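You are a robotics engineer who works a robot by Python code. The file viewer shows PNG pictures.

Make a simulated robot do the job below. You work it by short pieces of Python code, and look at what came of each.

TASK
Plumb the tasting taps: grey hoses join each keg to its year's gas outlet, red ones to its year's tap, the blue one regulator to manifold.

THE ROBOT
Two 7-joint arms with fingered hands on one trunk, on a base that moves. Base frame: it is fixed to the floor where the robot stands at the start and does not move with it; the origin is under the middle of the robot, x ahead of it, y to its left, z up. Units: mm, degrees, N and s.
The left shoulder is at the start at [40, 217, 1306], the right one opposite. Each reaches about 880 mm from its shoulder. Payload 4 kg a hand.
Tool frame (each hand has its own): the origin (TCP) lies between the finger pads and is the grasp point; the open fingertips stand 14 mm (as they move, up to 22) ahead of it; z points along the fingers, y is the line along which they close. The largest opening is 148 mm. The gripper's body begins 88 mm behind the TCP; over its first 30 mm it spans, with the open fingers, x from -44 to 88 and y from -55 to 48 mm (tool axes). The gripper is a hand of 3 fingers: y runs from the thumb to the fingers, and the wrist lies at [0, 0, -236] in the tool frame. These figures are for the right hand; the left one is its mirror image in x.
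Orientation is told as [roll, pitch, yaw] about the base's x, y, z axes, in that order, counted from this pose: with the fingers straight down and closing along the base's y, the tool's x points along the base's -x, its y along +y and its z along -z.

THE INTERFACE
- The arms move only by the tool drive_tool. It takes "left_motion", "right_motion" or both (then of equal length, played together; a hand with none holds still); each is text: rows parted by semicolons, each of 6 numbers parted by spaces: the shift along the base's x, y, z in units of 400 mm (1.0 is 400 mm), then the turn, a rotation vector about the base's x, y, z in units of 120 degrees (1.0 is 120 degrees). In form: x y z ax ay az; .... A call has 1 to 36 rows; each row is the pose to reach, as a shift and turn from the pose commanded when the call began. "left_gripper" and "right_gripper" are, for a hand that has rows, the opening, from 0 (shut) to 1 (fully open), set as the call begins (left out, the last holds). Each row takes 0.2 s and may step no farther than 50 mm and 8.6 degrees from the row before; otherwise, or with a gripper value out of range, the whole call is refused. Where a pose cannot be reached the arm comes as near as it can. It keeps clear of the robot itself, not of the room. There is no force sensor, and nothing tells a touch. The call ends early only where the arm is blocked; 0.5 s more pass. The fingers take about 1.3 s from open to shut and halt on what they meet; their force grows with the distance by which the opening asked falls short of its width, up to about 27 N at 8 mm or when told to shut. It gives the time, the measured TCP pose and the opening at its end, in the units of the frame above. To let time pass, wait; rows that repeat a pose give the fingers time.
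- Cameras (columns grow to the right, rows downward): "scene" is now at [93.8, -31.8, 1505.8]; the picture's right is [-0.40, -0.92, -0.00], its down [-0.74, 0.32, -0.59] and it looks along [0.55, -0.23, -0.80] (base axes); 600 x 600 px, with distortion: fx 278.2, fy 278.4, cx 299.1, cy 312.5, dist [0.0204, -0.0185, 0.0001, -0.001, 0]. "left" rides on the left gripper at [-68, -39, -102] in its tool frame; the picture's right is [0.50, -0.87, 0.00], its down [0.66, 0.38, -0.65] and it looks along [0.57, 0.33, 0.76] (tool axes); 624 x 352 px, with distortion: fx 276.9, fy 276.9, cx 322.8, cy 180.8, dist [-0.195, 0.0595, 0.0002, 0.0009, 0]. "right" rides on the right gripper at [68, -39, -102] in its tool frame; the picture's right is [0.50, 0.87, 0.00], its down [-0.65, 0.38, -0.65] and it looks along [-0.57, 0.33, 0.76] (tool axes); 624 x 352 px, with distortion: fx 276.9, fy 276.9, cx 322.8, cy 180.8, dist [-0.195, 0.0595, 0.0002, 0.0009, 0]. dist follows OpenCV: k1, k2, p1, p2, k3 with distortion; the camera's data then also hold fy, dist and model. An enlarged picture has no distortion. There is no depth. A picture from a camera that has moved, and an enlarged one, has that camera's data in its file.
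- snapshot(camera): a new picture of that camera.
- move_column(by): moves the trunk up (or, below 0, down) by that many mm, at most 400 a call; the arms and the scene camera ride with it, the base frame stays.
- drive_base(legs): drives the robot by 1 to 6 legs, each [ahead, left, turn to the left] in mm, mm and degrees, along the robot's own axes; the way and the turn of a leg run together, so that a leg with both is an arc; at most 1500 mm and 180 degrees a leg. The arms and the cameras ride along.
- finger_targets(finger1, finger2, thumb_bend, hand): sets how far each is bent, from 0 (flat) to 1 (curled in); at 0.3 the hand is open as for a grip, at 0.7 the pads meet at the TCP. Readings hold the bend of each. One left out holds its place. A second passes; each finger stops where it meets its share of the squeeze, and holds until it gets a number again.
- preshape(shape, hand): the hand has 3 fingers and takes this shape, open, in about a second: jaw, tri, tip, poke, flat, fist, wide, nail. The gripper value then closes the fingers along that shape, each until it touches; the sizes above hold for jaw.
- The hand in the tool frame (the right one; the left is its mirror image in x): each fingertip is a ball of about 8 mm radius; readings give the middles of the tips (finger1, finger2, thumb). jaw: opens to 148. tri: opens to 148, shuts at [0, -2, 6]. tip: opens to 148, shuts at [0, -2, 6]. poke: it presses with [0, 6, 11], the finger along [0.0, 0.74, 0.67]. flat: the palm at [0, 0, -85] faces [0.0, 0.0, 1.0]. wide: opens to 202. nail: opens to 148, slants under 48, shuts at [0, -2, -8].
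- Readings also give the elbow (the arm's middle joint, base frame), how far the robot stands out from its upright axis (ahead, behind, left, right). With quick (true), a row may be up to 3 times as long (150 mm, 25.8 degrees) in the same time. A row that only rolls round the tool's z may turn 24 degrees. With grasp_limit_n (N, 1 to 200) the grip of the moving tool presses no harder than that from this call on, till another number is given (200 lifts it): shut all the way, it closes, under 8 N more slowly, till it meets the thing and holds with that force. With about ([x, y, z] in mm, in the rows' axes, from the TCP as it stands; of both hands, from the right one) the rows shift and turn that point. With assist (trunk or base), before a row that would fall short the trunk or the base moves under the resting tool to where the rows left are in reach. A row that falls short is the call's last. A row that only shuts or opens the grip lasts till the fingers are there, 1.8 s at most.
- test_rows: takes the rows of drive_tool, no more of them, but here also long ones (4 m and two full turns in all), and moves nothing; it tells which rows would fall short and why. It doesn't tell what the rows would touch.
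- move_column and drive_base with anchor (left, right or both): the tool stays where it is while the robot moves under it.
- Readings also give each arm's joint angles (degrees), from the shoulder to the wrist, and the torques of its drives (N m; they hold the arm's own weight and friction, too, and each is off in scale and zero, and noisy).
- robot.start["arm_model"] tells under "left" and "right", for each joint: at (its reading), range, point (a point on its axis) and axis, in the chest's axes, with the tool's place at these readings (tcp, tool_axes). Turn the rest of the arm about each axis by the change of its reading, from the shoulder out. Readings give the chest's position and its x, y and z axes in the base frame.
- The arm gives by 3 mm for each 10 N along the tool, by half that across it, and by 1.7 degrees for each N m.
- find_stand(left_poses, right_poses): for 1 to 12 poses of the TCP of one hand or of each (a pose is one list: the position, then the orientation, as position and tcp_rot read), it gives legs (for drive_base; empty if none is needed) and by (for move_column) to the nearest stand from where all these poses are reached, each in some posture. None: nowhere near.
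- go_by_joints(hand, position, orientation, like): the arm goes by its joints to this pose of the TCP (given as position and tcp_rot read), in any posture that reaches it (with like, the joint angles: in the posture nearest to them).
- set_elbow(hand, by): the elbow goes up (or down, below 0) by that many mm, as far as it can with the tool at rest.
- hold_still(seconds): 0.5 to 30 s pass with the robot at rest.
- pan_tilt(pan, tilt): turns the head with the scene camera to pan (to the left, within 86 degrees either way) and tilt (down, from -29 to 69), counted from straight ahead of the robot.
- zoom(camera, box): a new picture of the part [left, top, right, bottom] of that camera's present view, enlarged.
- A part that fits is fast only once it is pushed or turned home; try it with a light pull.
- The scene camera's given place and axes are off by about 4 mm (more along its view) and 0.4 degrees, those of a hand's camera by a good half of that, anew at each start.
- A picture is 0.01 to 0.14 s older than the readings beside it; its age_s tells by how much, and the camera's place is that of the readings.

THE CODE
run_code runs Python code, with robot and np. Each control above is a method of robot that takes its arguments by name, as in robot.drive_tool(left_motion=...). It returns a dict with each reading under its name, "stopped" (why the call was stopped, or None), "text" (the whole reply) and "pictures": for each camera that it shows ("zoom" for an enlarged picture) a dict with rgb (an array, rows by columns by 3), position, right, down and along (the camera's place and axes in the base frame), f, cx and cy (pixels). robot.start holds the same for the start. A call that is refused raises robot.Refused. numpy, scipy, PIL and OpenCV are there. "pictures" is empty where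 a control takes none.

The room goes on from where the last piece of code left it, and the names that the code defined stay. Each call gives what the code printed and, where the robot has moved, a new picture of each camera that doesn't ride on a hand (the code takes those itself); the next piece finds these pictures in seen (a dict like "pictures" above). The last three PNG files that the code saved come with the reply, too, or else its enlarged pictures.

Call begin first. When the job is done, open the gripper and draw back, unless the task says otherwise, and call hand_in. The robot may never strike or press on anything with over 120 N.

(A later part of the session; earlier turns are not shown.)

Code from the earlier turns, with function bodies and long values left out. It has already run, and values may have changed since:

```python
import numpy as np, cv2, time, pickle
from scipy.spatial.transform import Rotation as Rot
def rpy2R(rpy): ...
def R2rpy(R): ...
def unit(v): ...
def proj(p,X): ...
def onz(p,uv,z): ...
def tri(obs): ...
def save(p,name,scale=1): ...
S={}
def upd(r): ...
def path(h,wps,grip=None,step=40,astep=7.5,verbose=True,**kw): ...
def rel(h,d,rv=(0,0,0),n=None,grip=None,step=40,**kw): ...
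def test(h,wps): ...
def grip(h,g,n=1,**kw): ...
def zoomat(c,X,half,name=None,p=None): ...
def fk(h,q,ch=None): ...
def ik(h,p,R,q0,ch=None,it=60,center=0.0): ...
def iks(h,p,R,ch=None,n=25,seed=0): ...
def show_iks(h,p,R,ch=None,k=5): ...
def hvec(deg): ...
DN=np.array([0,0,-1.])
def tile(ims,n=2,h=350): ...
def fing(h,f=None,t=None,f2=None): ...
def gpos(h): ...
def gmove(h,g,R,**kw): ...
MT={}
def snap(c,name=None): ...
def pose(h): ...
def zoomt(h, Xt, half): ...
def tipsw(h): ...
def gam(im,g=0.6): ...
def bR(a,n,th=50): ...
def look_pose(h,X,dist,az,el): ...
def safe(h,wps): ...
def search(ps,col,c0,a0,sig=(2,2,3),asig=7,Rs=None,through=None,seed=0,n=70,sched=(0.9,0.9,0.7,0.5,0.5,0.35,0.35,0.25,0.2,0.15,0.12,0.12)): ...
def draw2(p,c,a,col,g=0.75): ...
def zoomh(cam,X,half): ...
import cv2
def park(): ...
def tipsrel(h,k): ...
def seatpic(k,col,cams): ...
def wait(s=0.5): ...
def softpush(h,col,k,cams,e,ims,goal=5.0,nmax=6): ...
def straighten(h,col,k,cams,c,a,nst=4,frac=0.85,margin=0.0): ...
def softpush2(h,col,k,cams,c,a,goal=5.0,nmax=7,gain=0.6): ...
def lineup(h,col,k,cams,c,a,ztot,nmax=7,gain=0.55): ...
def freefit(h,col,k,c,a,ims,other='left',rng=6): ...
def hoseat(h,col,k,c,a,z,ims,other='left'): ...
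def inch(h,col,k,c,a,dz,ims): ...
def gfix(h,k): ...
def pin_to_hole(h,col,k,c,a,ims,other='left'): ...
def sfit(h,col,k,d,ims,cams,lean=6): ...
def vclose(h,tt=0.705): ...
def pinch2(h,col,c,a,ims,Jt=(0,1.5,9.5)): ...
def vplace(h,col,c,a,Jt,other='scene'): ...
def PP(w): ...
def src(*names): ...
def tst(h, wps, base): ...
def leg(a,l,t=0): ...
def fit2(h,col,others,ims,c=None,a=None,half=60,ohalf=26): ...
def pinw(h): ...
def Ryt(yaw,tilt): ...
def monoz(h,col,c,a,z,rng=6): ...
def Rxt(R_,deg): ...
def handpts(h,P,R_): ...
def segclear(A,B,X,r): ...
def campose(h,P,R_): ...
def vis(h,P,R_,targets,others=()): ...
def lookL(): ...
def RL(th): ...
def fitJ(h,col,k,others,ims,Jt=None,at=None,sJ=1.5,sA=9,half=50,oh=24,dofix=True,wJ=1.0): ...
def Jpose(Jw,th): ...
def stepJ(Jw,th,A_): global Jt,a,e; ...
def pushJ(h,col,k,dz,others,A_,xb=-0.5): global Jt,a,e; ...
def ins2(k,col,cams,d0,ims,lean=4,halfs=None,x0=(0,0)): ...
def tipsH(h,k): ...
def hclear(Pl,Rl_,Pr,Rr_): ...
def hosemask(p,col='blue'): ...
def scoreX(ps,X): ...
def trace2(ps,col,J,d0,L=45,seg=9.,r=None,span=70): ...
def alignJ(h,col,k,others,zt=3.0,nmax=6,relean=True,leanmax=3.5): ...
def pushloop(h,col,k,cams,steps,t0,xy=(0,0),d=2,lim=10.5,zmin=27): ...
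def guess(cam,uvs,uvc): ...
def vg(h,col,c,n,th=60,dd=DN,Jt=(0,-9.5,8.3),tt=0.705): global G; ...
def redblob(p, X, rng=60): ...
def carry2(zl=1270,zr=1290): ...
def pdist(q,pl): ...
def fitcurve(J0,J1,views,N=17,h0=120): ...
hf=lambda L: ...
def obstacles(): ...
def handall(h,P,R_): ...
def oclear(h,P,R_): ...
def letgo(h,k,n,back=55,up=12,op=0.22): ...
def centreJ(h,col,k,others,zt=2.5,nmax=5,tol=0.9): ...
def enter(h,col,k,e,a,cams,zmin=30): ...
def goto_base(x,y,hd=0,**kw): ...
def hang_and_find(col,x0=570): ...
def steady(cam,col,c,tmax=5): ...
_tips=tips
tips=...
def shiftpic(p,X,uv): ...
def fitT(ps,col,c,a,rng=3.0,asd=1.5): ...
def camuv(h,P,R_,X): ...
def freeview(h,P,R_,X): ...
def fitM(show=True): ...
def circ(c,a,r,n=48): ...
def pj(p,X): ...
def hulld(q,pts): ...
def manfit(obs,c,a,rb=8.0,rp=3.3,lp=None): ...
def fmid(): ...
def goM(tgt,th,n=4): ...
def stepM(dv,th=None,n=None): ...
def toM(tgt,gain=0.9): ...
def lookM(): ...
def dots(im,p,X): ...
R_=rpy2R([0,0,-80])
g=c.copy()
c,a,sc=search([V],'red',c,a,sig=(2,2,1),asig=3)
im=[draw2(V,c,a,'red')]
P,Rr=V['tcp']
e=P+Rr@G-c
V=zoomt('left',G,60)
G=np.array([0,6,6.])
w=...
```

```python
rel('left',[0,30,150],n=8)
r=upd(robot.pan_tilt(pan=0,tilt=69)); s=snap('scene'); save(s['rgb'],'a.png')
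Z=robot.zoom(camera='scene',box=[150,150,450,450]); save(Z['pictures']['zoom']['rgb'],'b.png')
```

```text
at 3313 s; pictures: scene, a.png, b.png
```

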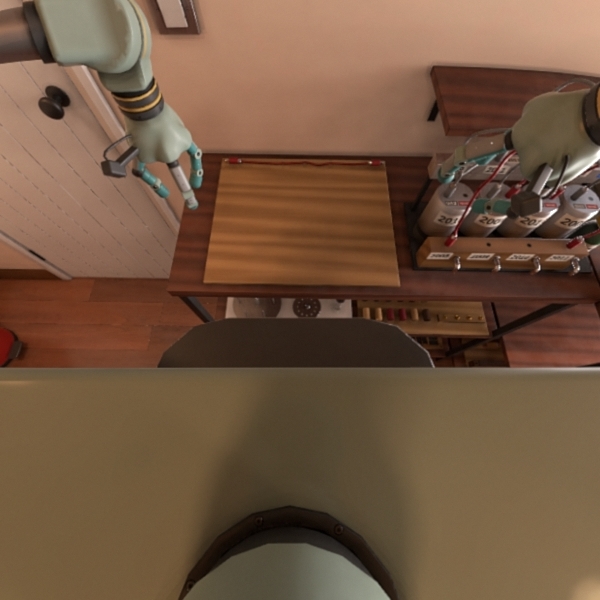

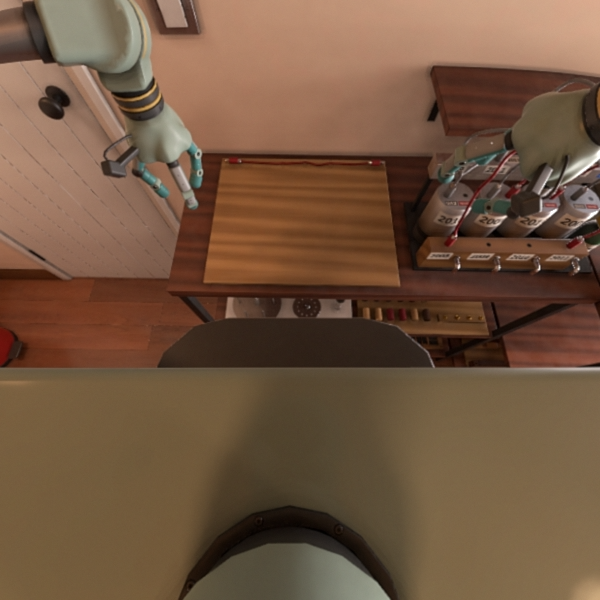

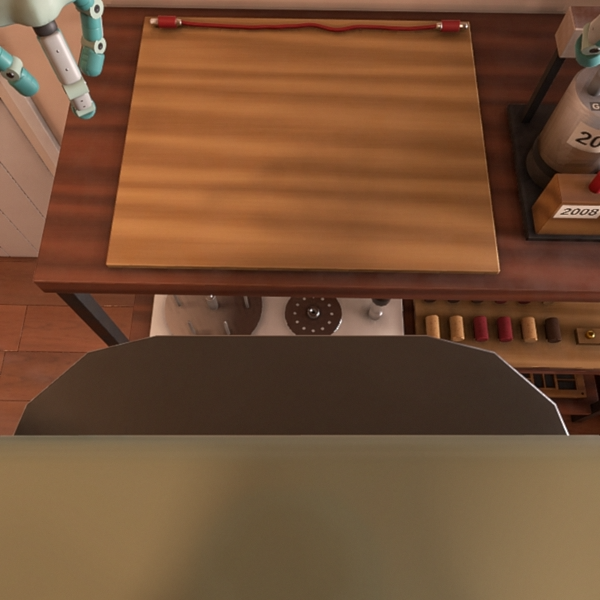

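```python
upd(robot.pan_tilt(pan=0,tilt=40))
print({kk:v for kk,v in S.items() if 'stand' in kk or 'trunk' in kk or 'chest' in kk or 'robot' in kk})
for C,az,el in (((300,200,1050),-80,70),((320,230,1000),-85,65),((330,150,1050),-90,75)):
    al=np.array([np.cos(np.radians(el))*np.cos(np.radians(az)),np.cos(np.radians(el))*np.sin(np.radians(az)),-np.sin(np.radians(el))])
    Pq,Rq=look_pose('left',np.array(C)+100*al,100,az,el); print(Pq.round(),R2rpy(Rq).round(),(Pq-236*Rq[:,2]).round(),test('left',[(Pq,Rq)])[:90].replace('\n',' '))
for n in (-40,-90,-130,0):
    Rq=bR(DN,hvec(n),95); Pq=np.array([300,180,1000.]); print(n,(Rq@MT['left'][1][2]).round(2),test('left',[(Pq,Rq)])[:90].replace('\n',' '))
```

```text
{'trunk travel left (down, up)': [-474.0, 31.0], 'robot x, y, heading': [-8.2, -91.2, -0.0], 'stands out': [552.0, 276.0, 507.0, 618.0], 'chest position': [-3.2, -90.1, 1304.3], 'chest axes': [[1.0, -0.0007, -0.0039], [0.0007, 1.0, 0.0005], [0.0039, -0.0005, 1.0]]}
[306. 163. 927.] [-11. -18. 132.] [ 321.   81. 1148.] every row is in reach left fingertips at the last pose, as now bent (base frame): [[280.0,
[324. 182. 881.] [ -8. -14. 126.] [ 330.  118. 1108.] every row is in reach left fingertips at the last pose, as now bent (base frame): [[299.0,
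[330. 124. 924.] [-14. -22. 123.] [ 330.   21. 1137.] every row is in reach left fingertips at the last pose, as now bent (base frame): [[306.0,
-40 [ 0.56  0.27 -0.78] every row is in reach left fingertips at the last pose, as now bent (base frame): [[294.0,
-90 [ 0.57 -0.26 -0.78] every row is in reach left fingertips at the last pose, as now bent (base frame): [[276.0,
-130 [ 0.27 -0.56 -0.78] left hand would fall short: row 1 (row 1: joint 4 at its end (1 is at the shoulder); short
0 [ 0.26  0.57 -0.78] every row is in reach left fingertips at the last pose, as now bent (base frame): [[311.0,
at 3315 s; pictures: scene
```

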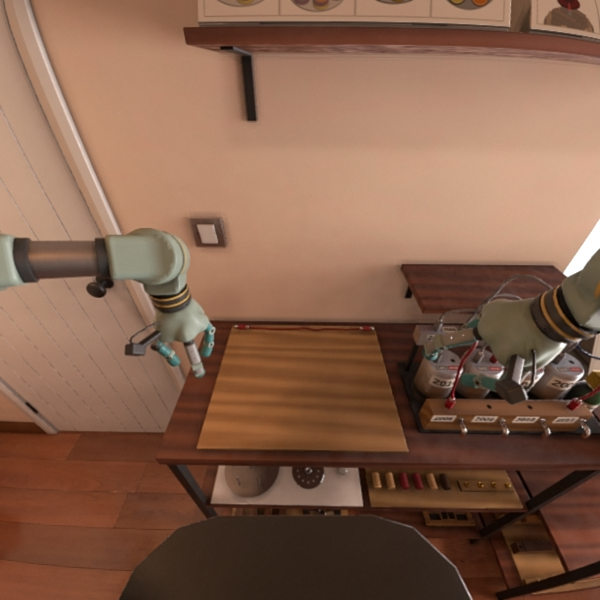

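```python
C,az,el=(305,170,1070),-85,70
al=np.array([np.cos(np.radians(el))*np.cos(np.radians(az)),np.cos(np.radians(el))*np.sin(np.radians(az)),-np.sin(np.radians(el))])
Pq,Rq=look_pose('left',np.array(C)+100*al,100,az,el); wp=[(Pq+[60,0,70],Rq),(Pq,Rq)]; safe('left',wp); path('left',wp,grip=1.0,step=20); wait(1)
l=snap('left'); save(cv2.resize(gam(l['rgb']),None,fx=2,fy=2,interpolation=cv2.INTER_CUBIC),'a.png')
```

```text
left at [306.2 131.4 948.3] rpy [-10.7 -17.6 126.5] err [-2.04 -1.54  1.21] 0.4 gap 147.5
at 3319 s; pictures: scene, a.png
```

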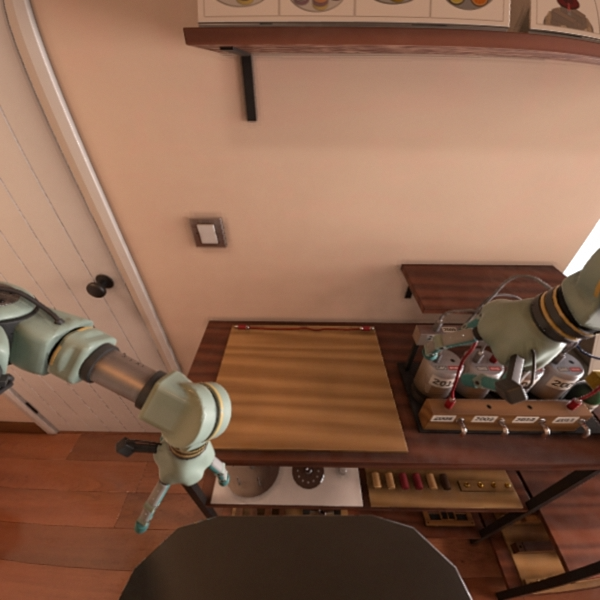

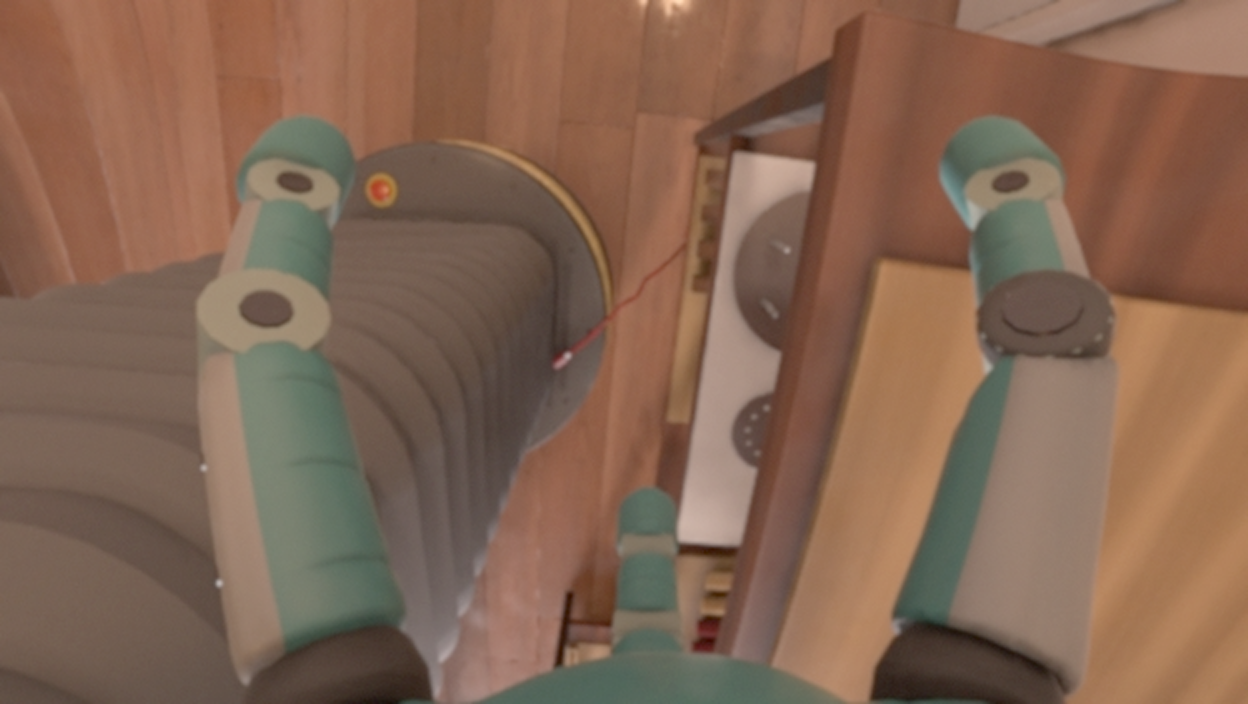

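```python
def zbox(cam,box):
    r=robot.zoom(camera=cam,box=[float(b) for b in box]); return r['pictures']['zoom']
Z1=zbox('left',[250,100,390,200]); save(gam(Z1['rgb']),'a.png'); print(Z1['position'],Z1['rgb'].shape)
rel('left',[10,-260,0],n=14); wait(1)
l=snap('left'); save(cv2.resize(gam(l['rgb']),None,fx=2,fy=2,interpolation=cv2.INTER_CUBIC),'b.png')
```

```text
[ 304.1  170.1 1071. ] (350, 624, 3)
at 3323 s; pictures: scene, a.png, b.png
```

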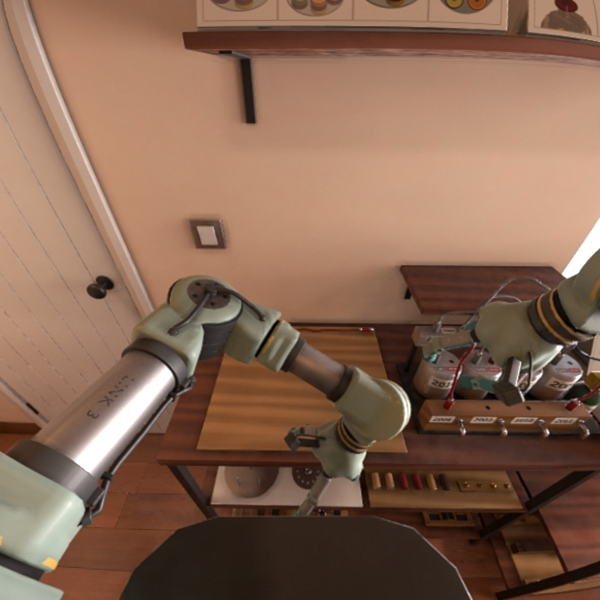

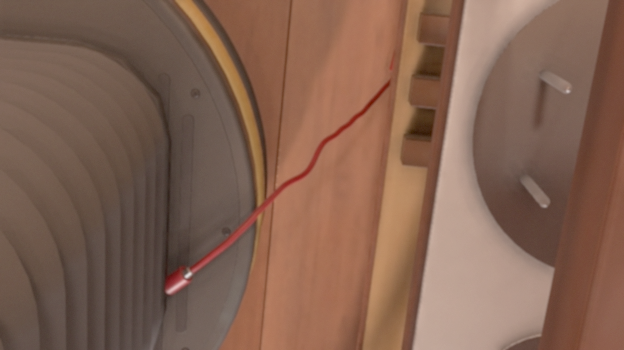

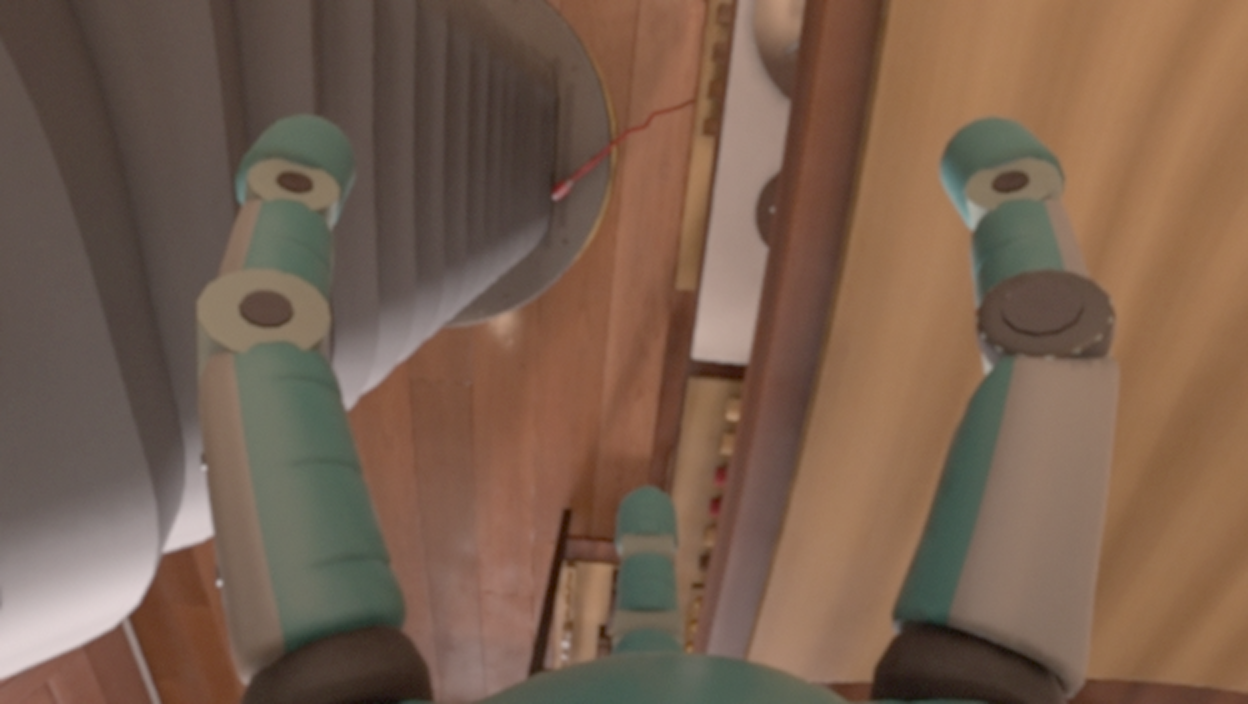

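```python
Z2=zbox('left',[250,20,390,120]); save(gam(Z2['rgb']),'a.png')
print(Z2['position'])
```

```text
[ 313.3  -89.7 1068.5]
at 3323 s; pictures: a.png
```

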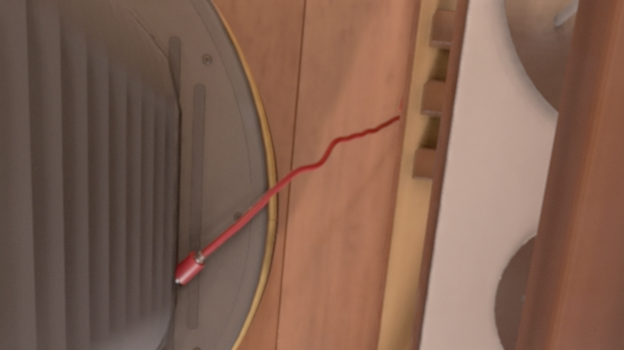

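```python
for nm,u1,u2 in (('plug',(178,282),(188,268)),('J',(192,270),(203,254)),('k1',(282,187),(297,171)),('k2',(306,173),(321,163)),('k3',(323,143),(335,141)),('end',(389,84),(399,118)),('screw1',(196,93),(207,59)),('screw2',(227,232),(238,217)),('shelfthing',(402,163),(415,178))):
    X,r=tri([(Z1,u1),(Z2,u2)]); print(nm,X.round(),r.round(1))
am=robot.start['arm_model']['left']; print(am)
```

```text
plug [ 200. -138.  261.] [0.1 0.1]
J [ 213. -124.  263.] [0.3 0.3]
k1 [290. -48. 234.] [1.5 1.5]
k2 [311. -38. 212.] [1.5 1.5]
k3 [324. -16. 178.] [0.2 0.2]
end [393.  25.  34.] [0.3 0.3]
screw1 [209.  33. 245.] [0.3 0.3]
screw2 [241. -91. 246.] [0.1 0.1]
shelfthing [407. -39. 132.] [1.1 1.1]
{'at': [116.23, 10.49, -86.99, 86.22, -107.06, 122.63, -54.0], 'range': [[-66.0, 170.0], [-23.0, 147.0], [-147.0, 147.0], [2.0, 144.0], [-164.0, 164.0], [-164.0, 164.0], [-172.0, 172.0]], 'point': [[35.4, 148.5, 0.7], [35.4, 218.7, 0.6], [131.8, 238.7, 48.5], [361.1, 255.9, 164.3], [404.8, 177.3, 191.2], [442.0, -5.4, 221.0], [442.3, -5.6, 166.0]], 'axis': [[0.0, -1.0, 0.0016], [-0.4452, 0.0014, 0.8954], [-0.8805, -0.1827, -0.4374], [0.4531, -0.0531, -0.8899], [-0.1971, 0.9676, -0.1581], [0.506, 0.7019, 0.5013], [-0.0061, 0.0028, 1.0]], 'slides': [False, False, False, False, False, False, False], 'tcp': [443.5, -6.1, -14.6], 'tool_axes': [[-1.0, 0.0001, -0.0061], [0.0001, 1.0, -0.0028], [0.0061, -0.0028, -1.0]]}
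at 3323 s; pictures: none, as the robot has not moved
```

```python
for z in (100,120): print('low shelf edge',z,onz(Z1,(383,170),z).round(),onz(Z2,(400,170),z).round())
print('mid shelf peg',tri([(Z1,(568,88)),(Z2,(572,12))]))
for z in (440,480,520): print('mid shelf edge',z,onz(Z1,(433,170),z).round(),onz(Z2,(440,170),z).round())
for z in (246,200,120): print('rim',z,[round(float(np.hypot(*(onz(Z2,u,z)[:2]-[-8.2,-91.2])))) for u in ((262,200),(270,200),(278,200))])
print('bellows',onz(Z2,(180,200),248).round(),onz(Z2,(178,100),248).round(),onz(Z1,(165,110),248).round(),onz(Z1,(120,55),248).round(),onz(Z1,(50,38),248).round())
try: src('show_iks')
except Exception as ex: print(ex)
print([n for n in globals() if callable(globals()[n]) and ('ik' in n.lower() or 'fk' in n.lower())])
```

```text
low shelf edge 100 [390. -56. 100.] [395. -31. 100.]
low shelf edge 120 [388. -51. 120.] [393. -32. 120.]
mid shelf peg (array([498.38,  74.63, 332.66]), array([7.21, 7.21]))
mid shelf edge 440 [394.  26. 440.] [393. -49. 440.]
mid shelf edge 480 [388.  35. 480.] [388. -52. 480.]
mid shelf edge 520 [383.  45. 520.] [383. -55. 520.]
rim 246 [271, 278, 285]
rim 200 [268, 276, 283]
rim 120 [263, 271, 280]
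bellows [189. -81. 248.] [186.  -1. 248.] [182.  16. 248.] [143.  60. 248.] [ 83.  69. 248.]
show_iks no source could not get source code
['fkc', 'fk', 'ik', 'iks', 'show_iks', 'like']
at 3323 s; pictures: none, as the robot has not moved
```

```python
import inspect; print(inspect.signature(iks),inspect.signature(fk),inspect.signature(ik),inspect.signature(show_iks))
HP=np.array([[213,-124,263],[265,-73,254],[290,-48,234],[311,-38,212],[324,-16,178],[393,25,34.]])
B0=np.array([-8.2,-91.2])
def envclear(X,r):
    rad=np.hypot(*(X[:,:2]-B0).T); a=rad-283; b=X[:,2]-248; d1=np.where((a>0)&(b>0),np.hypot(a,b),np.maximum(a,b))
    q=np.abs(X[:,:2]-B0)-[195-50,160-50]; d2=np.linalg.norm(np.maximum(q,0),axis=1)+np.minimum(q.max(1),0)-50
    a=385-X[:,0]; b=X[:,1]-205; d3=np.where((a>0)&(b>0),np.hypot(a,b),np.maximum(a,b))
    return (d1-r).min(),(d2-r).min(),(d3-r).min()
TO=np.array([[-19,11,6],[19,11,6],[0,-22,6.]])
tips=lambda h:TO
try: Xt,rt=handall('left',np.zeros(3),np.eye(3))
finally: tips=_tips
out=[]
for s_,(i,f_) in enumerate(((2,0.5),(3,0.0),(3,0.5),(4,0.0),(4,0.1),(4,0.2))):
    g=HP[i]+(HP[i+1]-HP[i])*f_; d=unit(HP[i+1]-HP[i]) if f_>0 else unit(HP[i+1]-HP[i-1]); best=[]
    for az in range(-150,-20,8):
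        for el in range(20,90,5):
            z=np.array([np.cos(np.radians(el))*np.cos(np.radians(az)),np.cos(np.radians(el))*np.sin(np.radians(az)),-np.sin(np.radians(el))])
            if abs(z@d)>0.5: continue
            for sg in (1,-1):
                y=sg*unit(np.cross(z,d)); R_=np.c_[np.cross(y,z),y,z]; P=g-R_@np.array([0,-4,5.])
                c_=envclear(Xt@R_.T+P,rt); best.append((min(c_),az,el,sg,round(z@d,2),np.round(c_).tolist(),R2rpy(R_).round().tolist()))
    best.sort(key=lambda x:-x[0]); print(g.round(),d.round(2))
    for sg in (1,-1): print('   ',[b for b in best if b[3]==sg][0])
```

```text
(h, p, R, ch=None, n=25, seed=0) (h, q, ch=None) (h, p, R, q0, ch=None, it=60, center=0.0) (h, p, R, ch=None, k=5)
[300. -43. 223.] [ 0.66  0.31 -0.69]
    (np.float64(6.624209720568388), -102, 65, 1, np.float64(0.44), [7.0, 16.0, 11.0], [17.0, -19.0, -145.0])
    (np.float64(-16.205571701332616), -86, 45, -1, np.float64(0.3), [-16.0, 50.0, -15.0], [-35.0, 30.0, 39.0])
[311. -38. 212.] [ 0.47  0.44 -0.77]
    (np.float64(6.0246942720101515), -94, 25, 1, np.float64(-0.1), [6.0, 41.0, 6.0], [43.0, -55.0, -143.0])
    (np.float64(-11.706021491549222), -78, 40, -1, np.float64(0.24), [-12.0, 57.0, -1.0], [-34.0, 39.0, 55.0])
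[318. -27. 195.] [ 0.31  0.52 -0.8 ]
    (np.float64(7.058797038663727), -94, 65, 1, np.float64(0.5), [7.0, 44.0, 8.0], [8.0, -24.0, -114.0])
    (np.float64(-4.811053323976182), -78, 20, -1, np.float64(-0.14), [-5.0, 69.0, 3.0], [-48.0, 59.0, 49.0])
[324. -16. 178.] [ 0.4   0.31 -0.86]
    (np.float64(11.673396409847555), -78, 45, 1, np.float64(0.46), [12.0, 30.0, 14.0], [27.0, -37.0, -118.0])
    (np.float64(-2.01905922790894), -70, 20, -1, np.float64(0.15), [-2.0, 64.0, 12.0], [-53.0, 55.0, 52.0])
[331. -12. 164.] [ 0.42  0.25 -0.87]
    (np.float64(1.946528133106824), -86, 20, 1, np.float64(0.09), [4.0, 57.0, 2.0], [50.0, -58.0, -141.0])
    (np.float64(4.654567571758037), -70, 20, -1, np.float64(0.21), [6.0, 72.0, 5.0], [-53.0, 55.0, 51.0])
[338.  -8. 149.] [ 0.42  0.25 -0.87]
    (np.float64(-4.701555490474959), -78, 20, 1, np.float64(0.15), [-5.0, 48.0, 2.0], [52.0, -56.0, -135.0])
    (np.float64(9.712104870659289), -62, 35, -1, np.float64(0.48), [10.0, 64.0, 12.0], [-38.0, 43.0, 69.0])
at 3323 s; pictures: none, as the robot has not moved
```

```python
im=[]
for i in range(3):
    r=upd(robot.drive_base(legs=[[-45,-15,0]])); wait(1); print(S['robot x, y, heading'],r.get('stopped'))
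    im.append(gam(zbox('left',[240,0,440,140])['rgb']))
save(tile(im),'a.png')
```

```text
[-52.4, -102.3, 0.1] None
[-95.3, -119.9, -0.1] None
[-141.5, -134.1, 0.1] None
at 3333 s; pictures: scene, a.png
```

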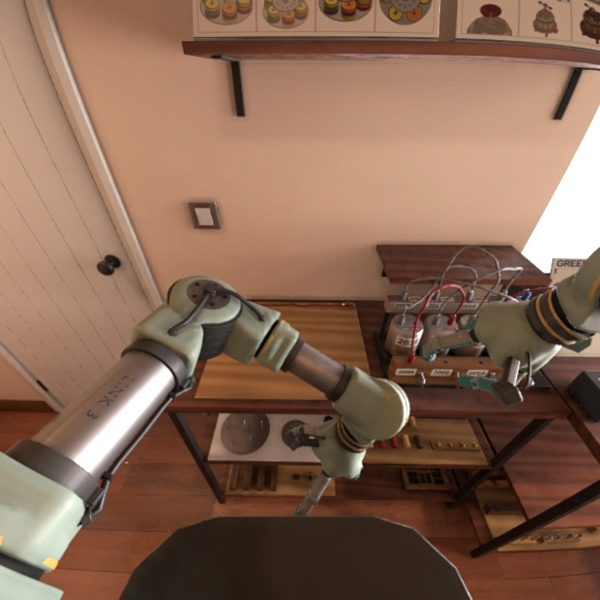

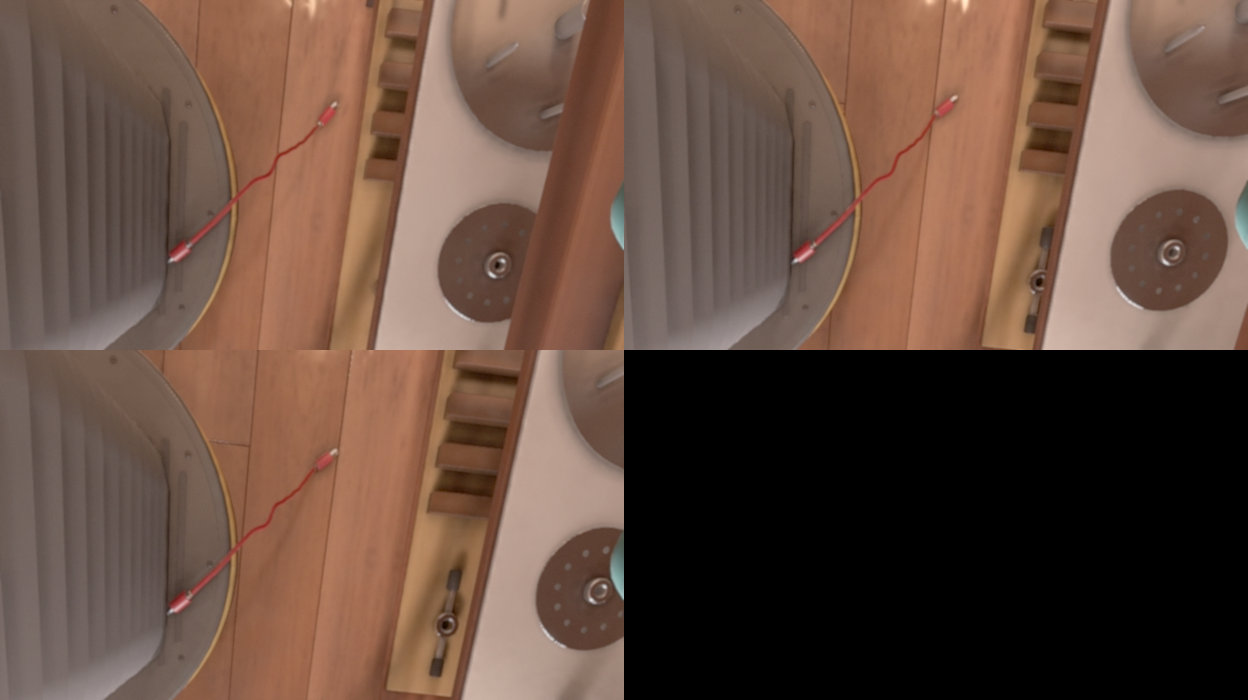

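```python
bx,by,_=S['robot x, y, heading']
for C,az,el in (((bx+230,by+430,1080),-160,45),((bx+250,by+400,1100),-150,50)):
    al=np.array([np.cos(np.radians(el))*np.cos(np.radians(az)),np.cos(np.radians(el))*np.sin(np.radians(az)),-np.sin(np.radians(el))])
    Pq,Rq=look_pose('left',np.array(C)+100*al,100,az,el); mid=(np.array([bx+330,by+280,960.]),pose('left')[1]); t=test('left',[mid,(Pq,Rq)]); print(Pq.round(),R2rpy(Rq).round(),t[:90].replace('\n',' '))
    if t.startswith('every'): break
if t.startswith('every'):
    path('left',[mid,(Pq,Rq)],step=25); wait(0.5)
    l=snap('left'); save(cv2.resize(cv2.rotate(gam(l['rgb']),cv2.ROTATE_180),None,fx=2,fy=2,interpolation=cv2.INTER_CUBIC),'a.png')
```

```text
[  8. 267. 984.] [ 2.  4. 50.] left hand would fall short: row 2 (row 2: joint 4 at its end (1 is at the shoulder); short
[ 42. 227. 997.] [-0. -1. 60.] left hand would fall short: row 2 (row 2: joint 4 at its end (1 is at the shoulder); short
at 3333 s; pictures: scene
```

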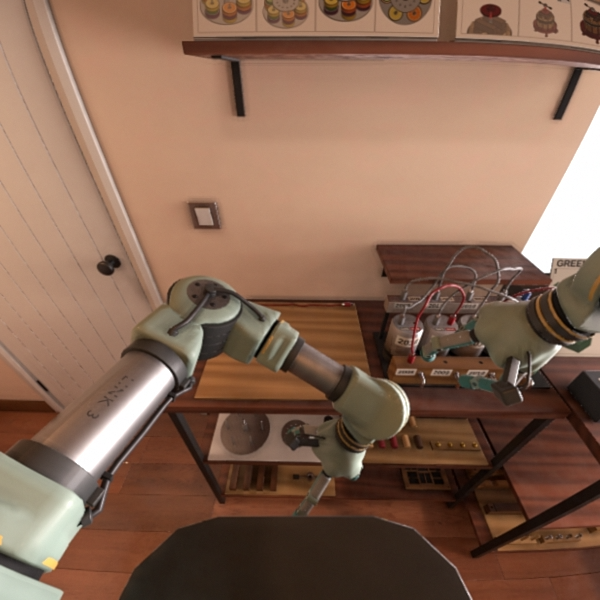

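```python
R_=Rot.from_euler('z',-35,degrees=True).as_matrix()@pose('left')[1]
wp=[(np.array([bx+340,by+250,950.]),pose('left')[1]),(np.array([bx+300,by+430,900.]),R_)]; print(test('left',wp)[:100])
safe('left',wp); path('left',wp,step=25); wait(0.5)
l=snap('left'); im=[cv2.rotate(gam(l['rgb']),cv2.ROTATE_180)]
for pn in (86,-86):
    upd(robot.pan_tilt(pan=pn,tilt=35)); im.append(snap('scene')['rgb'])
upd(robot.pan_tilt(pan=0,tilt=40))
save(im[0],'a.png'); save(tile(im[1:],2,h=600),'b.png')
```

```text
every row is in reach
left fingertips at the last pose, as now bent (base frame): [[118.0, 369.0, 90
left at [156.1 299.9 899.7] rpy [-10.9 -17.3  91.6] err [-2.4  4.  -0.3] 0.4 gap 147.5
at 3346 s; pictures: scene, a.png, b.png
```

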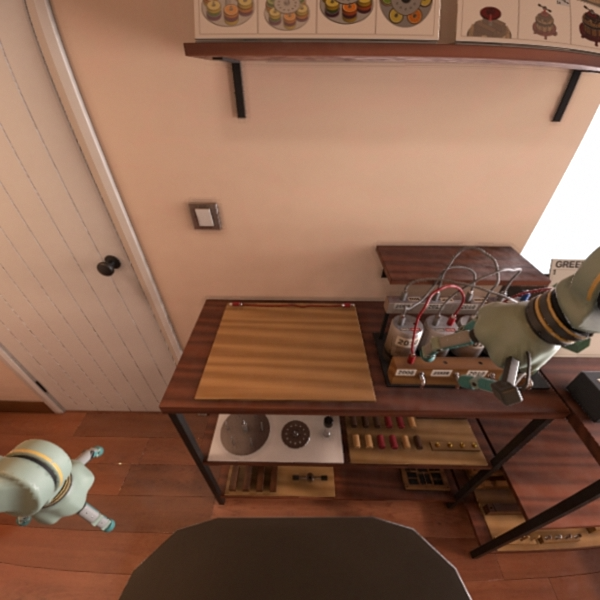

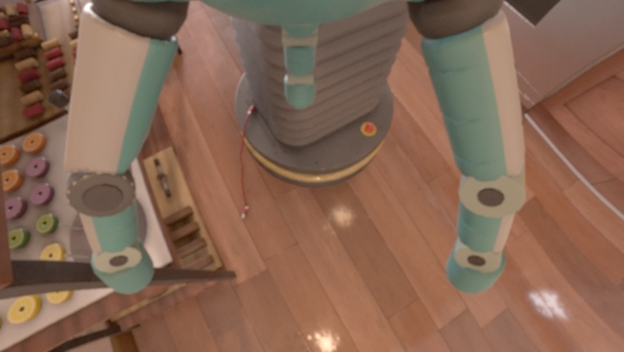

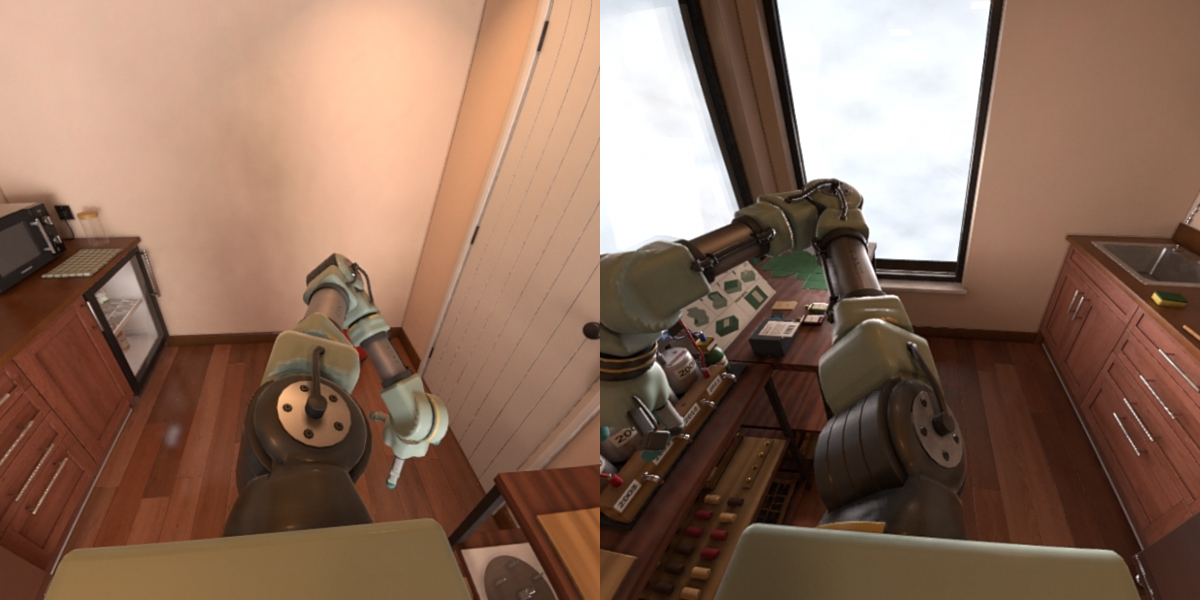

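```python
print(onz(l,(624-528,352-115),0).round(),onz(l,(624-615,352-210),0).round())
r=upd(robot.drive_base(legs=[[-50,-10,0]])); r=upd(robot.drive_base(legs=[[-50,-10,0]])); wait(1); print(S['robot x, y, heading'])
bx,by,bh=S['robot x, y, heading']; B0=np.array([bx,by])
def campose(C,az,el,h='left'):
    al=np.array([np.cos(np.radians(el))*np.cos(np.radians(az)),np.cos(np.radians(el))*np.sin(np.radians(az)),-np.sin(np.radians(el))])
    return look_pose(h,np.array(C,float)+100*al,100,az,el)
Xh=np.array([bx+320,by+50,190.])
Za=zoomh('left',Xh,75); save(gam(Za['rgb']),'a.png')
print(S['trunk travel left (down, up)'],pose('right')[0],S['right_elbow'],S['left_elbow'],S['stands out'])
```

```text
[-1126.   311.    -0.] [-1105.   851.     0.]
[-241.9, -155.2, 0.2]
[-479.0, 27.0] [ 163.3 -404.3 1189.2] [-77.9, -698.0, 1407.8] [-102.1, 412.5, 1273.0] [458.0, 276.0, 639.0, 616.0]
at 3351 s; pictures: scene, a.png
```

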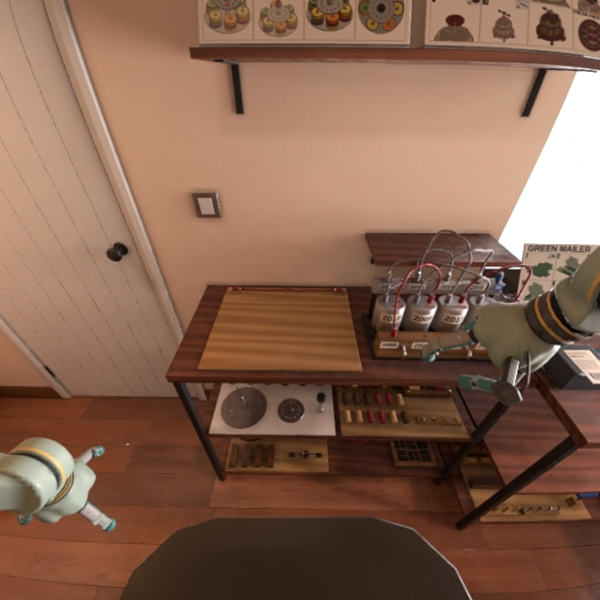

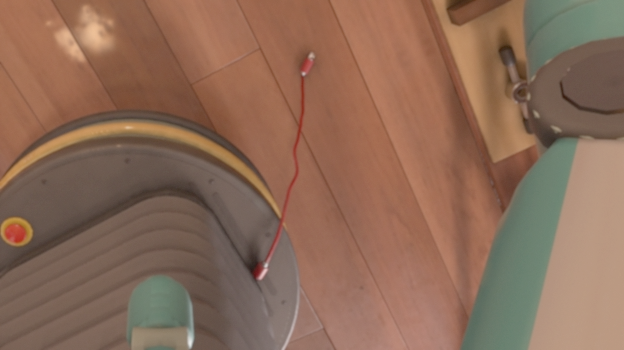

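```python
r=upd(robot.move_column(by=-400)); print(r.get('stopped'),S['trunk travel left (down, up)'],pose('left')[0],pose('right')[0]); wait(0.5)
Zb=zoomh('left',Xh,130); save(gam(Zb['rgb']),'a.png'); print(Zb['position'])
Pq,Rq=campose((bx+480,by+200,520),-135,55); print(Pq.round(),R2rpy(Rq).round(),test('left',[(Pq,Rq)])[:100])
```

```text
None [-79.0, 427.0] [ 58.  278.7 499. ] [ 164.5 -403.9  789. ]
[ 76.09 311.44 623.66]
[190.  -3. 411.] [-3. -5. 75.] every row is in reach
left fingertips at the last pose, as now bent (base frame): [[171.0, 77.0, 408
at 3357 s; pictures: scene, a.png
```

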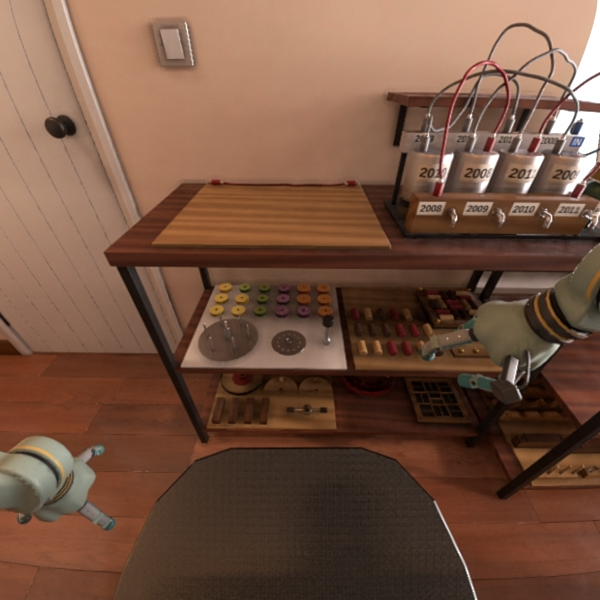

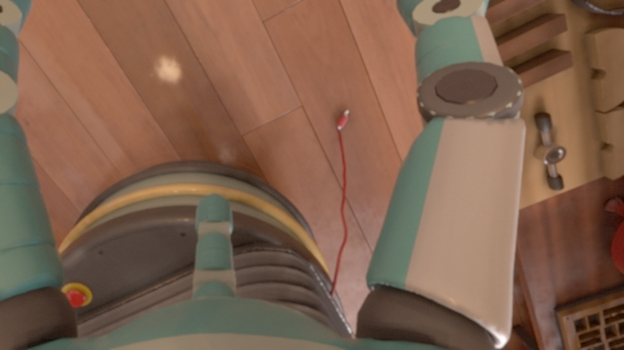

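```python
mid=(np.array([170,160,470.]),Rq); safe('left',[mid,(Pq,Rq)]); path('left',[mid],step=22); wait(0.5)
Za=zoomh('left',Xh+[0,0,-30],95); path('left',[(Pq+[0,-60,0],Rq)],step=22); wait(0.5); Zb=zoomh('left',Xh+[0,0,-30],120)
print(Za['position'],Zb['position'],S['left_elbow']); save(tile([gam(Za['rgb']),gam(Zb['rgb'])]),'a.png')
```

```text
left at [172.  161.6 468.6] rpy [-2.9 -5.  75.4] err [ 2.   1.6 -1.4] 0.3 gap 147.5
left at [187.3 -65.7 410.6] rpy [-2.9 -5.3 75. ] err [-2.9  -2.6  -0.31] 0.3 gap 147.5
[220.36 210.54 579.39] [237.66 -17.87 520.09] [126.8, 158.6, 782.1]
at 3363 s; pictures: scene, a.png
```

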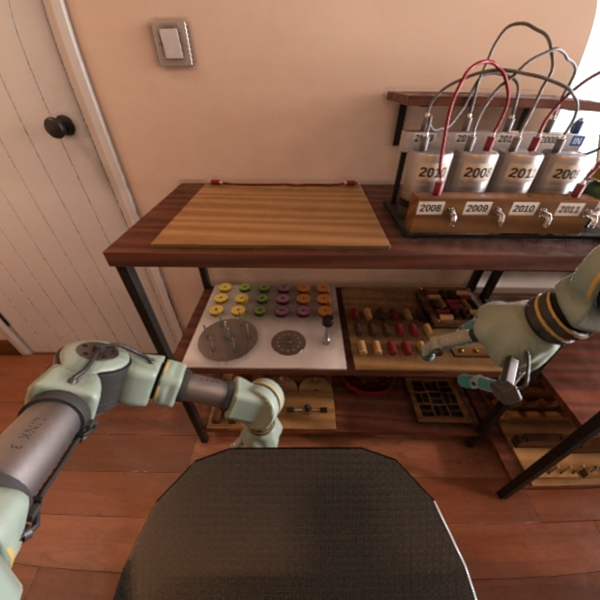

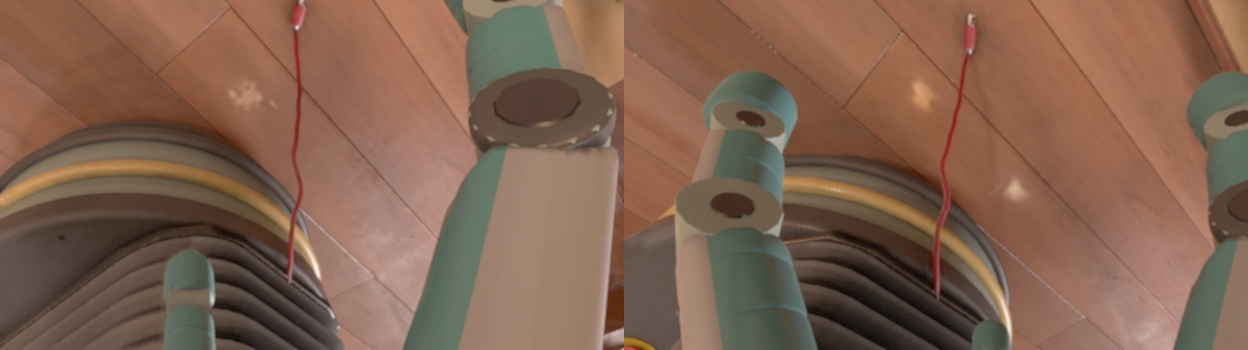

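```python
def redline(p,u0,u1,v0,v1):
    I=p['rgb'].astype(float); sc=cv2.GaussianBlur((I[...,0]-I[...,1])/(I.sum(2)+30),(0,0),0.8); out=[]
    for v in range(v0,v1,3):
        row=sc[v,u0:u1]; j=int(np.argmax(row)); w=np.clip(row[max(j-5,0):j+6]-0.7*row[j]-0.3*np.median(row),0,None)
        if w.sum()>0: out.append((u0+max(j-5,0)+(w*np.arange(len(w))).sum()/w.sum(),v))
    return np.array(out)
La=redline(Za,280,312,35,280); Lb=redline(Zb,300,352,60,296)
def ray(p,u): return unit(p['along']+p['right']*(u[0]-p['cx'])/p['f']+p['down']*(u[1]-p['cy'])/p['f'])
C3=[]
for u in La[::4]:
    d=ray(Za,u); X=Za['position']+np.outer(np.arange(350,800,1.0),d); q=pj(Zb,X); D=np.abs(q[:,0]-np.interp(q[:,1],Lb[:,1],Lb[:,0]))+1e3*((q[:,1]<Lb[0,1])|(q[:,1]>Lb[-1,1])); j=D.argmin()
    if D[j]<1.5: C3.append(X[j])
C3=np.array(C3); print(np.c_[C3,np.hypot(*(C3[:,:2]-B0).T)].round())
```

```text
[[ 168.  -39.   42.  426.]
 [ 161.  -45.   60.  418.]
 [ 155.  -50.   77.  410.]
 [ 148.  -56.   92.  402.]
 [ 141.  -60.  109.  395.]
 [ 133.  -64.  123.  386.]
 [ 126.  -68.  137.  378.]
 [ 117.  -73.  149.  369.]
 [ 110.  -76.  162.  360.]
 [ 101.  -81.  173.  351.]
 [  95.  -89.  182.  343.]
 [  91.  -99.  191.  337.]
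 [  85. -105.  202.  331.]
 [  77. -108.  214.  322.]
 [  66. -113.  221.  310.]
 [  57. -120.  228.  301.]
 [  48. -127.  236.  291.]
 [  38. -135.  242.  281.]
 [  30. -142.  250.  272.]
 [  20. -153.  255.  262.]]
at 3363 s; pictures: none, as the robot has not moved
```

```python
def envclear(X,r):
    rad=np.hypot(*(X[:,:2]-B0).T); a=rad-285; b=X[:,2]-250; d1=np.where((a>0)&(b>0),np.hypot(a,b),np.maximum(a,b))
    q=np.abs(X[:,:2]-B0)-[260-50,180-50]; d2=np.linalg.norm(np.maximum(q,0),axis=1)+np.minimum(q.max(1),0)-50
    return (d1-r).min(),(d2-r).min(),(385-X[:,0]-r).min()
sh=np.array(S['chest position'])+[35,218,0]; print(sh,S['chest axes'])
g=C3[9]; d=unit(C3[7]-C3[11]); print(g,d); best=[]
for az in range(-180,-20,8):
    for el in range(35,90,5):
        z=np.array([np.cos(np.radians(el))*np.cos(np.radians(az)),np.cos(np.radians(el))*np.sin(np.radians(az)),-np.sin(np.radians(el))])
        if abs(z@d)>0.4: continue
        for sg in (1,-1):
            y=sg*unit(np.cross(z,d)); R_=np.c_[np.cross(y,z),y,z]; P=g-R_@np.array([0,-4,5.])
            c_=envclear(Xt@R_.T+P,rt); wd=np.linalg.norm(P-236*z-(sh-[0,0,65]))
            if min(c_)>18: best.append((round(wd),az,el,sg,round(float(z@d),2),np.round(c_).tolist(),R2rpy(R_).round().tolist()))
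best.sort(key=lambda x:x[0])
for sg in (1,-1):
    for b in [b for b in best if b[3]==sg][:6]: print(b)
```

```text
[-205.5   62.9  906.1] [[1.0, 0.0002, -0.0038], [-0.0002, 1.0, 0.0012], [0.0038, -0.0012, 1.0]]
[101.   -80.72 173.04] [ 0.48  0.47 -0.74]
(599, -140, 65, 1, 0.39, [44.0, 19.0, 149.0], [-2.0, -25.0, -136.0])
(605, -132, 60, 1, 0.31, [45.0, 22.0, 146.0], [1.0, -30.0, -135.0])
(606, -148, 65, 1, 0.4, [46.0, 23.0, 140.0], [-4.0, -25.0, -138.0])
(610, -124, 55, 1, 0.23, [44.0, 22.0, 150.0], [5.0, -35.0, -134.0])
(613, -116, 50, 1, 0.17, [43.0, 19.0, 160.0], [11.0, -39.0, -133.0])
(614, -140, 60, 1, 0.31, [46.0, 28.0, 134.0], [-2.0, -30.0, -136.0])
(579, -124, 65, -1, 0.4, [19.0, 34.0, 155.0], [-4.0, 25.0, 47.0])
(583, -116, 60, -1, 0.33, [20.0, 34.0, 158.0], [-8.0, 29.0, 48.0])
(585, -108, 55, -1, 0.27, [20.0, 33.0, 164.0], [-13.0, 33.0, 50.0])
(587, -132, 65, -1, 0.39, [21.0, 36.0, 149.0], [-1.0, 25.0, 45.0])
(592, -124, 60, -1, 0.32, [23.0, 37.0, 151.0], [-5.0, 30.0, 47.0])
(595, -140, 65, -1, 0.39, [23.0, 38.0, 144.0], [2.0, 25.0, 44.0])
at 3363 s; pictures: none, as the robot has not moved
```

```python
r=upd(robot.move_column(by=-65)); print(r.get('stopped'),S['trunk travel left (down, up)'])
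g=C3[8].copy(); d=unit(C3[6]-C3[10]); az,el=-138,63
z=np.array([np.cos(np.radians(el))*np.cos(np.radians(az)),np.cos(np.radians(el))*np.sin(np.radians(az)),-np.sin(np.radians(el))]); y=-unit(np.cross(z,d)); Rg=np.c_[np.cross(y,z),y,z]
G=np.array([0,-4,4.]); Pg=g-Rg@G; print(g,d,z@d,R2rpy(Rg),envclear(Xt@Rg.T+Pg,rt))
wp=[(Pg-130*z,Rg),(Pg-55*z,Rg)]; print(test('left',wp+[(Pg,Rg)])[:200])
safe('left',wp); path('left',wp,grip=0.3,step=14); wait(1)
Zc=zoomh('left',g,130); im=gam(Zc['rgb']).copy()
for X in C3: u=proj(Zc,X); cv2.circle(im,(int(u[0]),int(u[1])),2,(0,255,0),-1)
u=proj(Zc,g); cv2.circle(im,(int(u[0]),int(u[1])),6,(255,255,0),1); save(im,'a.png'); print(S['left_elbow'])
```

```text
None [-14.0, 492.0]
[109.79 -76.27 162.44] [ 0.53  0.36 -0.77] 0.3994460317438312 [-2.68 26.88 36.09] (np.float64(34.65690551839833), np.float64(46.554859332856495), np.float64(132.39729206524657))
left hand would fall short: row 2, 3 (row 2: joint 7 at its end (1 is at the shoulder); short by 33.0 mm and 0.0 degrees; no clear posture reaches the last pose from here; it does with the base 212.0 
Traceback (most recent call last):
  File "code478", line 6, in <module>
    safe('left',wp); path('left',wp,grip=0.3,step=14); wait(1)
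    ~~~~^^^^^^^^^^^
  File "code71", line 3, in safe
    if not t.startswith('every row'): raise RuntimeError(t)
                                      ^^^^^^^^^^^^^^^^^^^^^
RuntimeError: left hand would fall short: row 2 (row 2: joint 7 at its end (1 is at the shoulder); short by 33.0 mm and 0.0 degrees; another posture of the arm reaches the last pose; with assist the robot looks for a place from which the rows are in reach)
left fingertips at the last pose, as now bent (base frame): [[151.0, 12.0, 176.0], [49.0, -63.0, 240.0], [175.0, -123.0, 213.0]]
at 3365 s; pictures: scene
```

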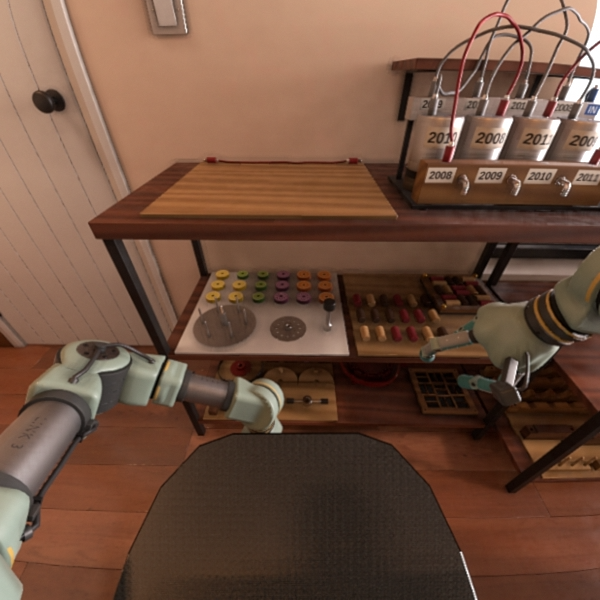

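```python
grip('left',0.28,3); print(S['left_joint angles'],pose('left')[0],R2rpy(pose('left')[1]))
def gpose(i,az,el,sg):
    g=C3[i].copy(); d=unit(C3[i-2]-C3[i+2])
    z=np.array([np.cos(np.radians(el))*np.cos(np.radians(az)),np.cos(np.radians(el))*np.sin(np.radians(az)),-np.sin(np.radians(el))]); y=sg*unit(np.cross(z,d)); R_=np.c_[np.cross(y,z),y,z]
    return g-R_@G,R_,z@d
p0,R0=pose('left')
for sg in (-1,1):
  for i,az,el in ((8,-138,63),(8,-110,58),(8,-90,50),(8,-70,45),(7,-100,60),(7,-60,50),(6,-90,55)):
    P,R_,dt=gpose(i,az,el,sg); z=R_[:,2]
    wp=[(P-150*z,R_),(P-55*z,R_),(P,R_)]
    if sg==1: wp=[(p0+[0,0,40],rpy2R([0,0,150]))]+wp
    print(sg,i,az,el,round(dt,2),R2rpy(R_).round(),np.round(envclear(Xt@R_.T+P,rt)),test('left',wp).split('\n')[0][:230])
```

```text
[71.6, 19.1, -115.4, 96.5, 83.6, -78.4, -83.5] [187.5 -64.9 346. ] [-3.  -5.2 74.9]
-1 8 -138 63 0.4 [-24.  -0. -37.] [ 35.  47. 132.] left hand would fall short: row 1, 2, 3 (row 1: joint 7 at its end (1 is at the shoulder); short by 33.0 mm and 59.0 degrees; another posture of the arm reaches the last pose; with assist the robot looks for a place from which the
-1 8 -110 58 0.38 [-29.  -9. -24.] [ 28.  39. 151.] left hand would fall short: row 1, 2, 3 (row 1: joint 3, 7 at its end (1 is at the shoulder); short by 39.0 mm and 42.0 degrees; another posture of the arm reaches the last pose; with assist the robot looks for a place from which 
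-1 8 -90 50 0.36 [-36. -16. -12.] [ 21.  33. 175.] every row is in reach
-1 8 -70 45 0.43 [-40. -23.   3.] [ 12.  15. 209.] every row is in reach
-1 7 -100 60 0.53 [-26. -13. -23.] [ 31.  42. 153.] left hand would fall short: row 1, 2, 3 (row 1: joint 3, 7 at its end (1 is at the shoulder); short by 31.0 mm and 31.0 degrees; another posture of the arm reaches the last pose; with assist the robot looks for a place from which 
-1 7 -60 50 0.64 [-33. -25.   6.] [ 17.   5. 215.] every row is in reach
-1 6 -90 55 0.53 [-31. -16. -14.] [ 37.  48. 158.] every row is in reach
1 8 -138 63 0.4 [ 30.  -9. 138.] [ 40.  27. 137.] every row is in reach
1 8 -110 58 0.38 [ 35.   0. 150.] [ 25.   9. 177.] every row is in reach
1 8 -90 50 0.36 [ 41.   8. 162.] [  7.  -9. 216.] every row is in reach
1 8 -70 45 0.43 [ 43.  16. 176.] [-12. -31. 230.] every row is in reach
1 7 -100 60 0.53 [ 32.   4. 152.] [  9.   5. 194.] every row is in reach
1 7 -60 50 0.64 [ 37.  17. 180.] [-25. -28. 228.] every row is in reach
1 6 -90 55 0.53 [ 36.   7. 160.] [  6.   6. 200.] every row is in reach
at 3367 s; pictures: scene
```

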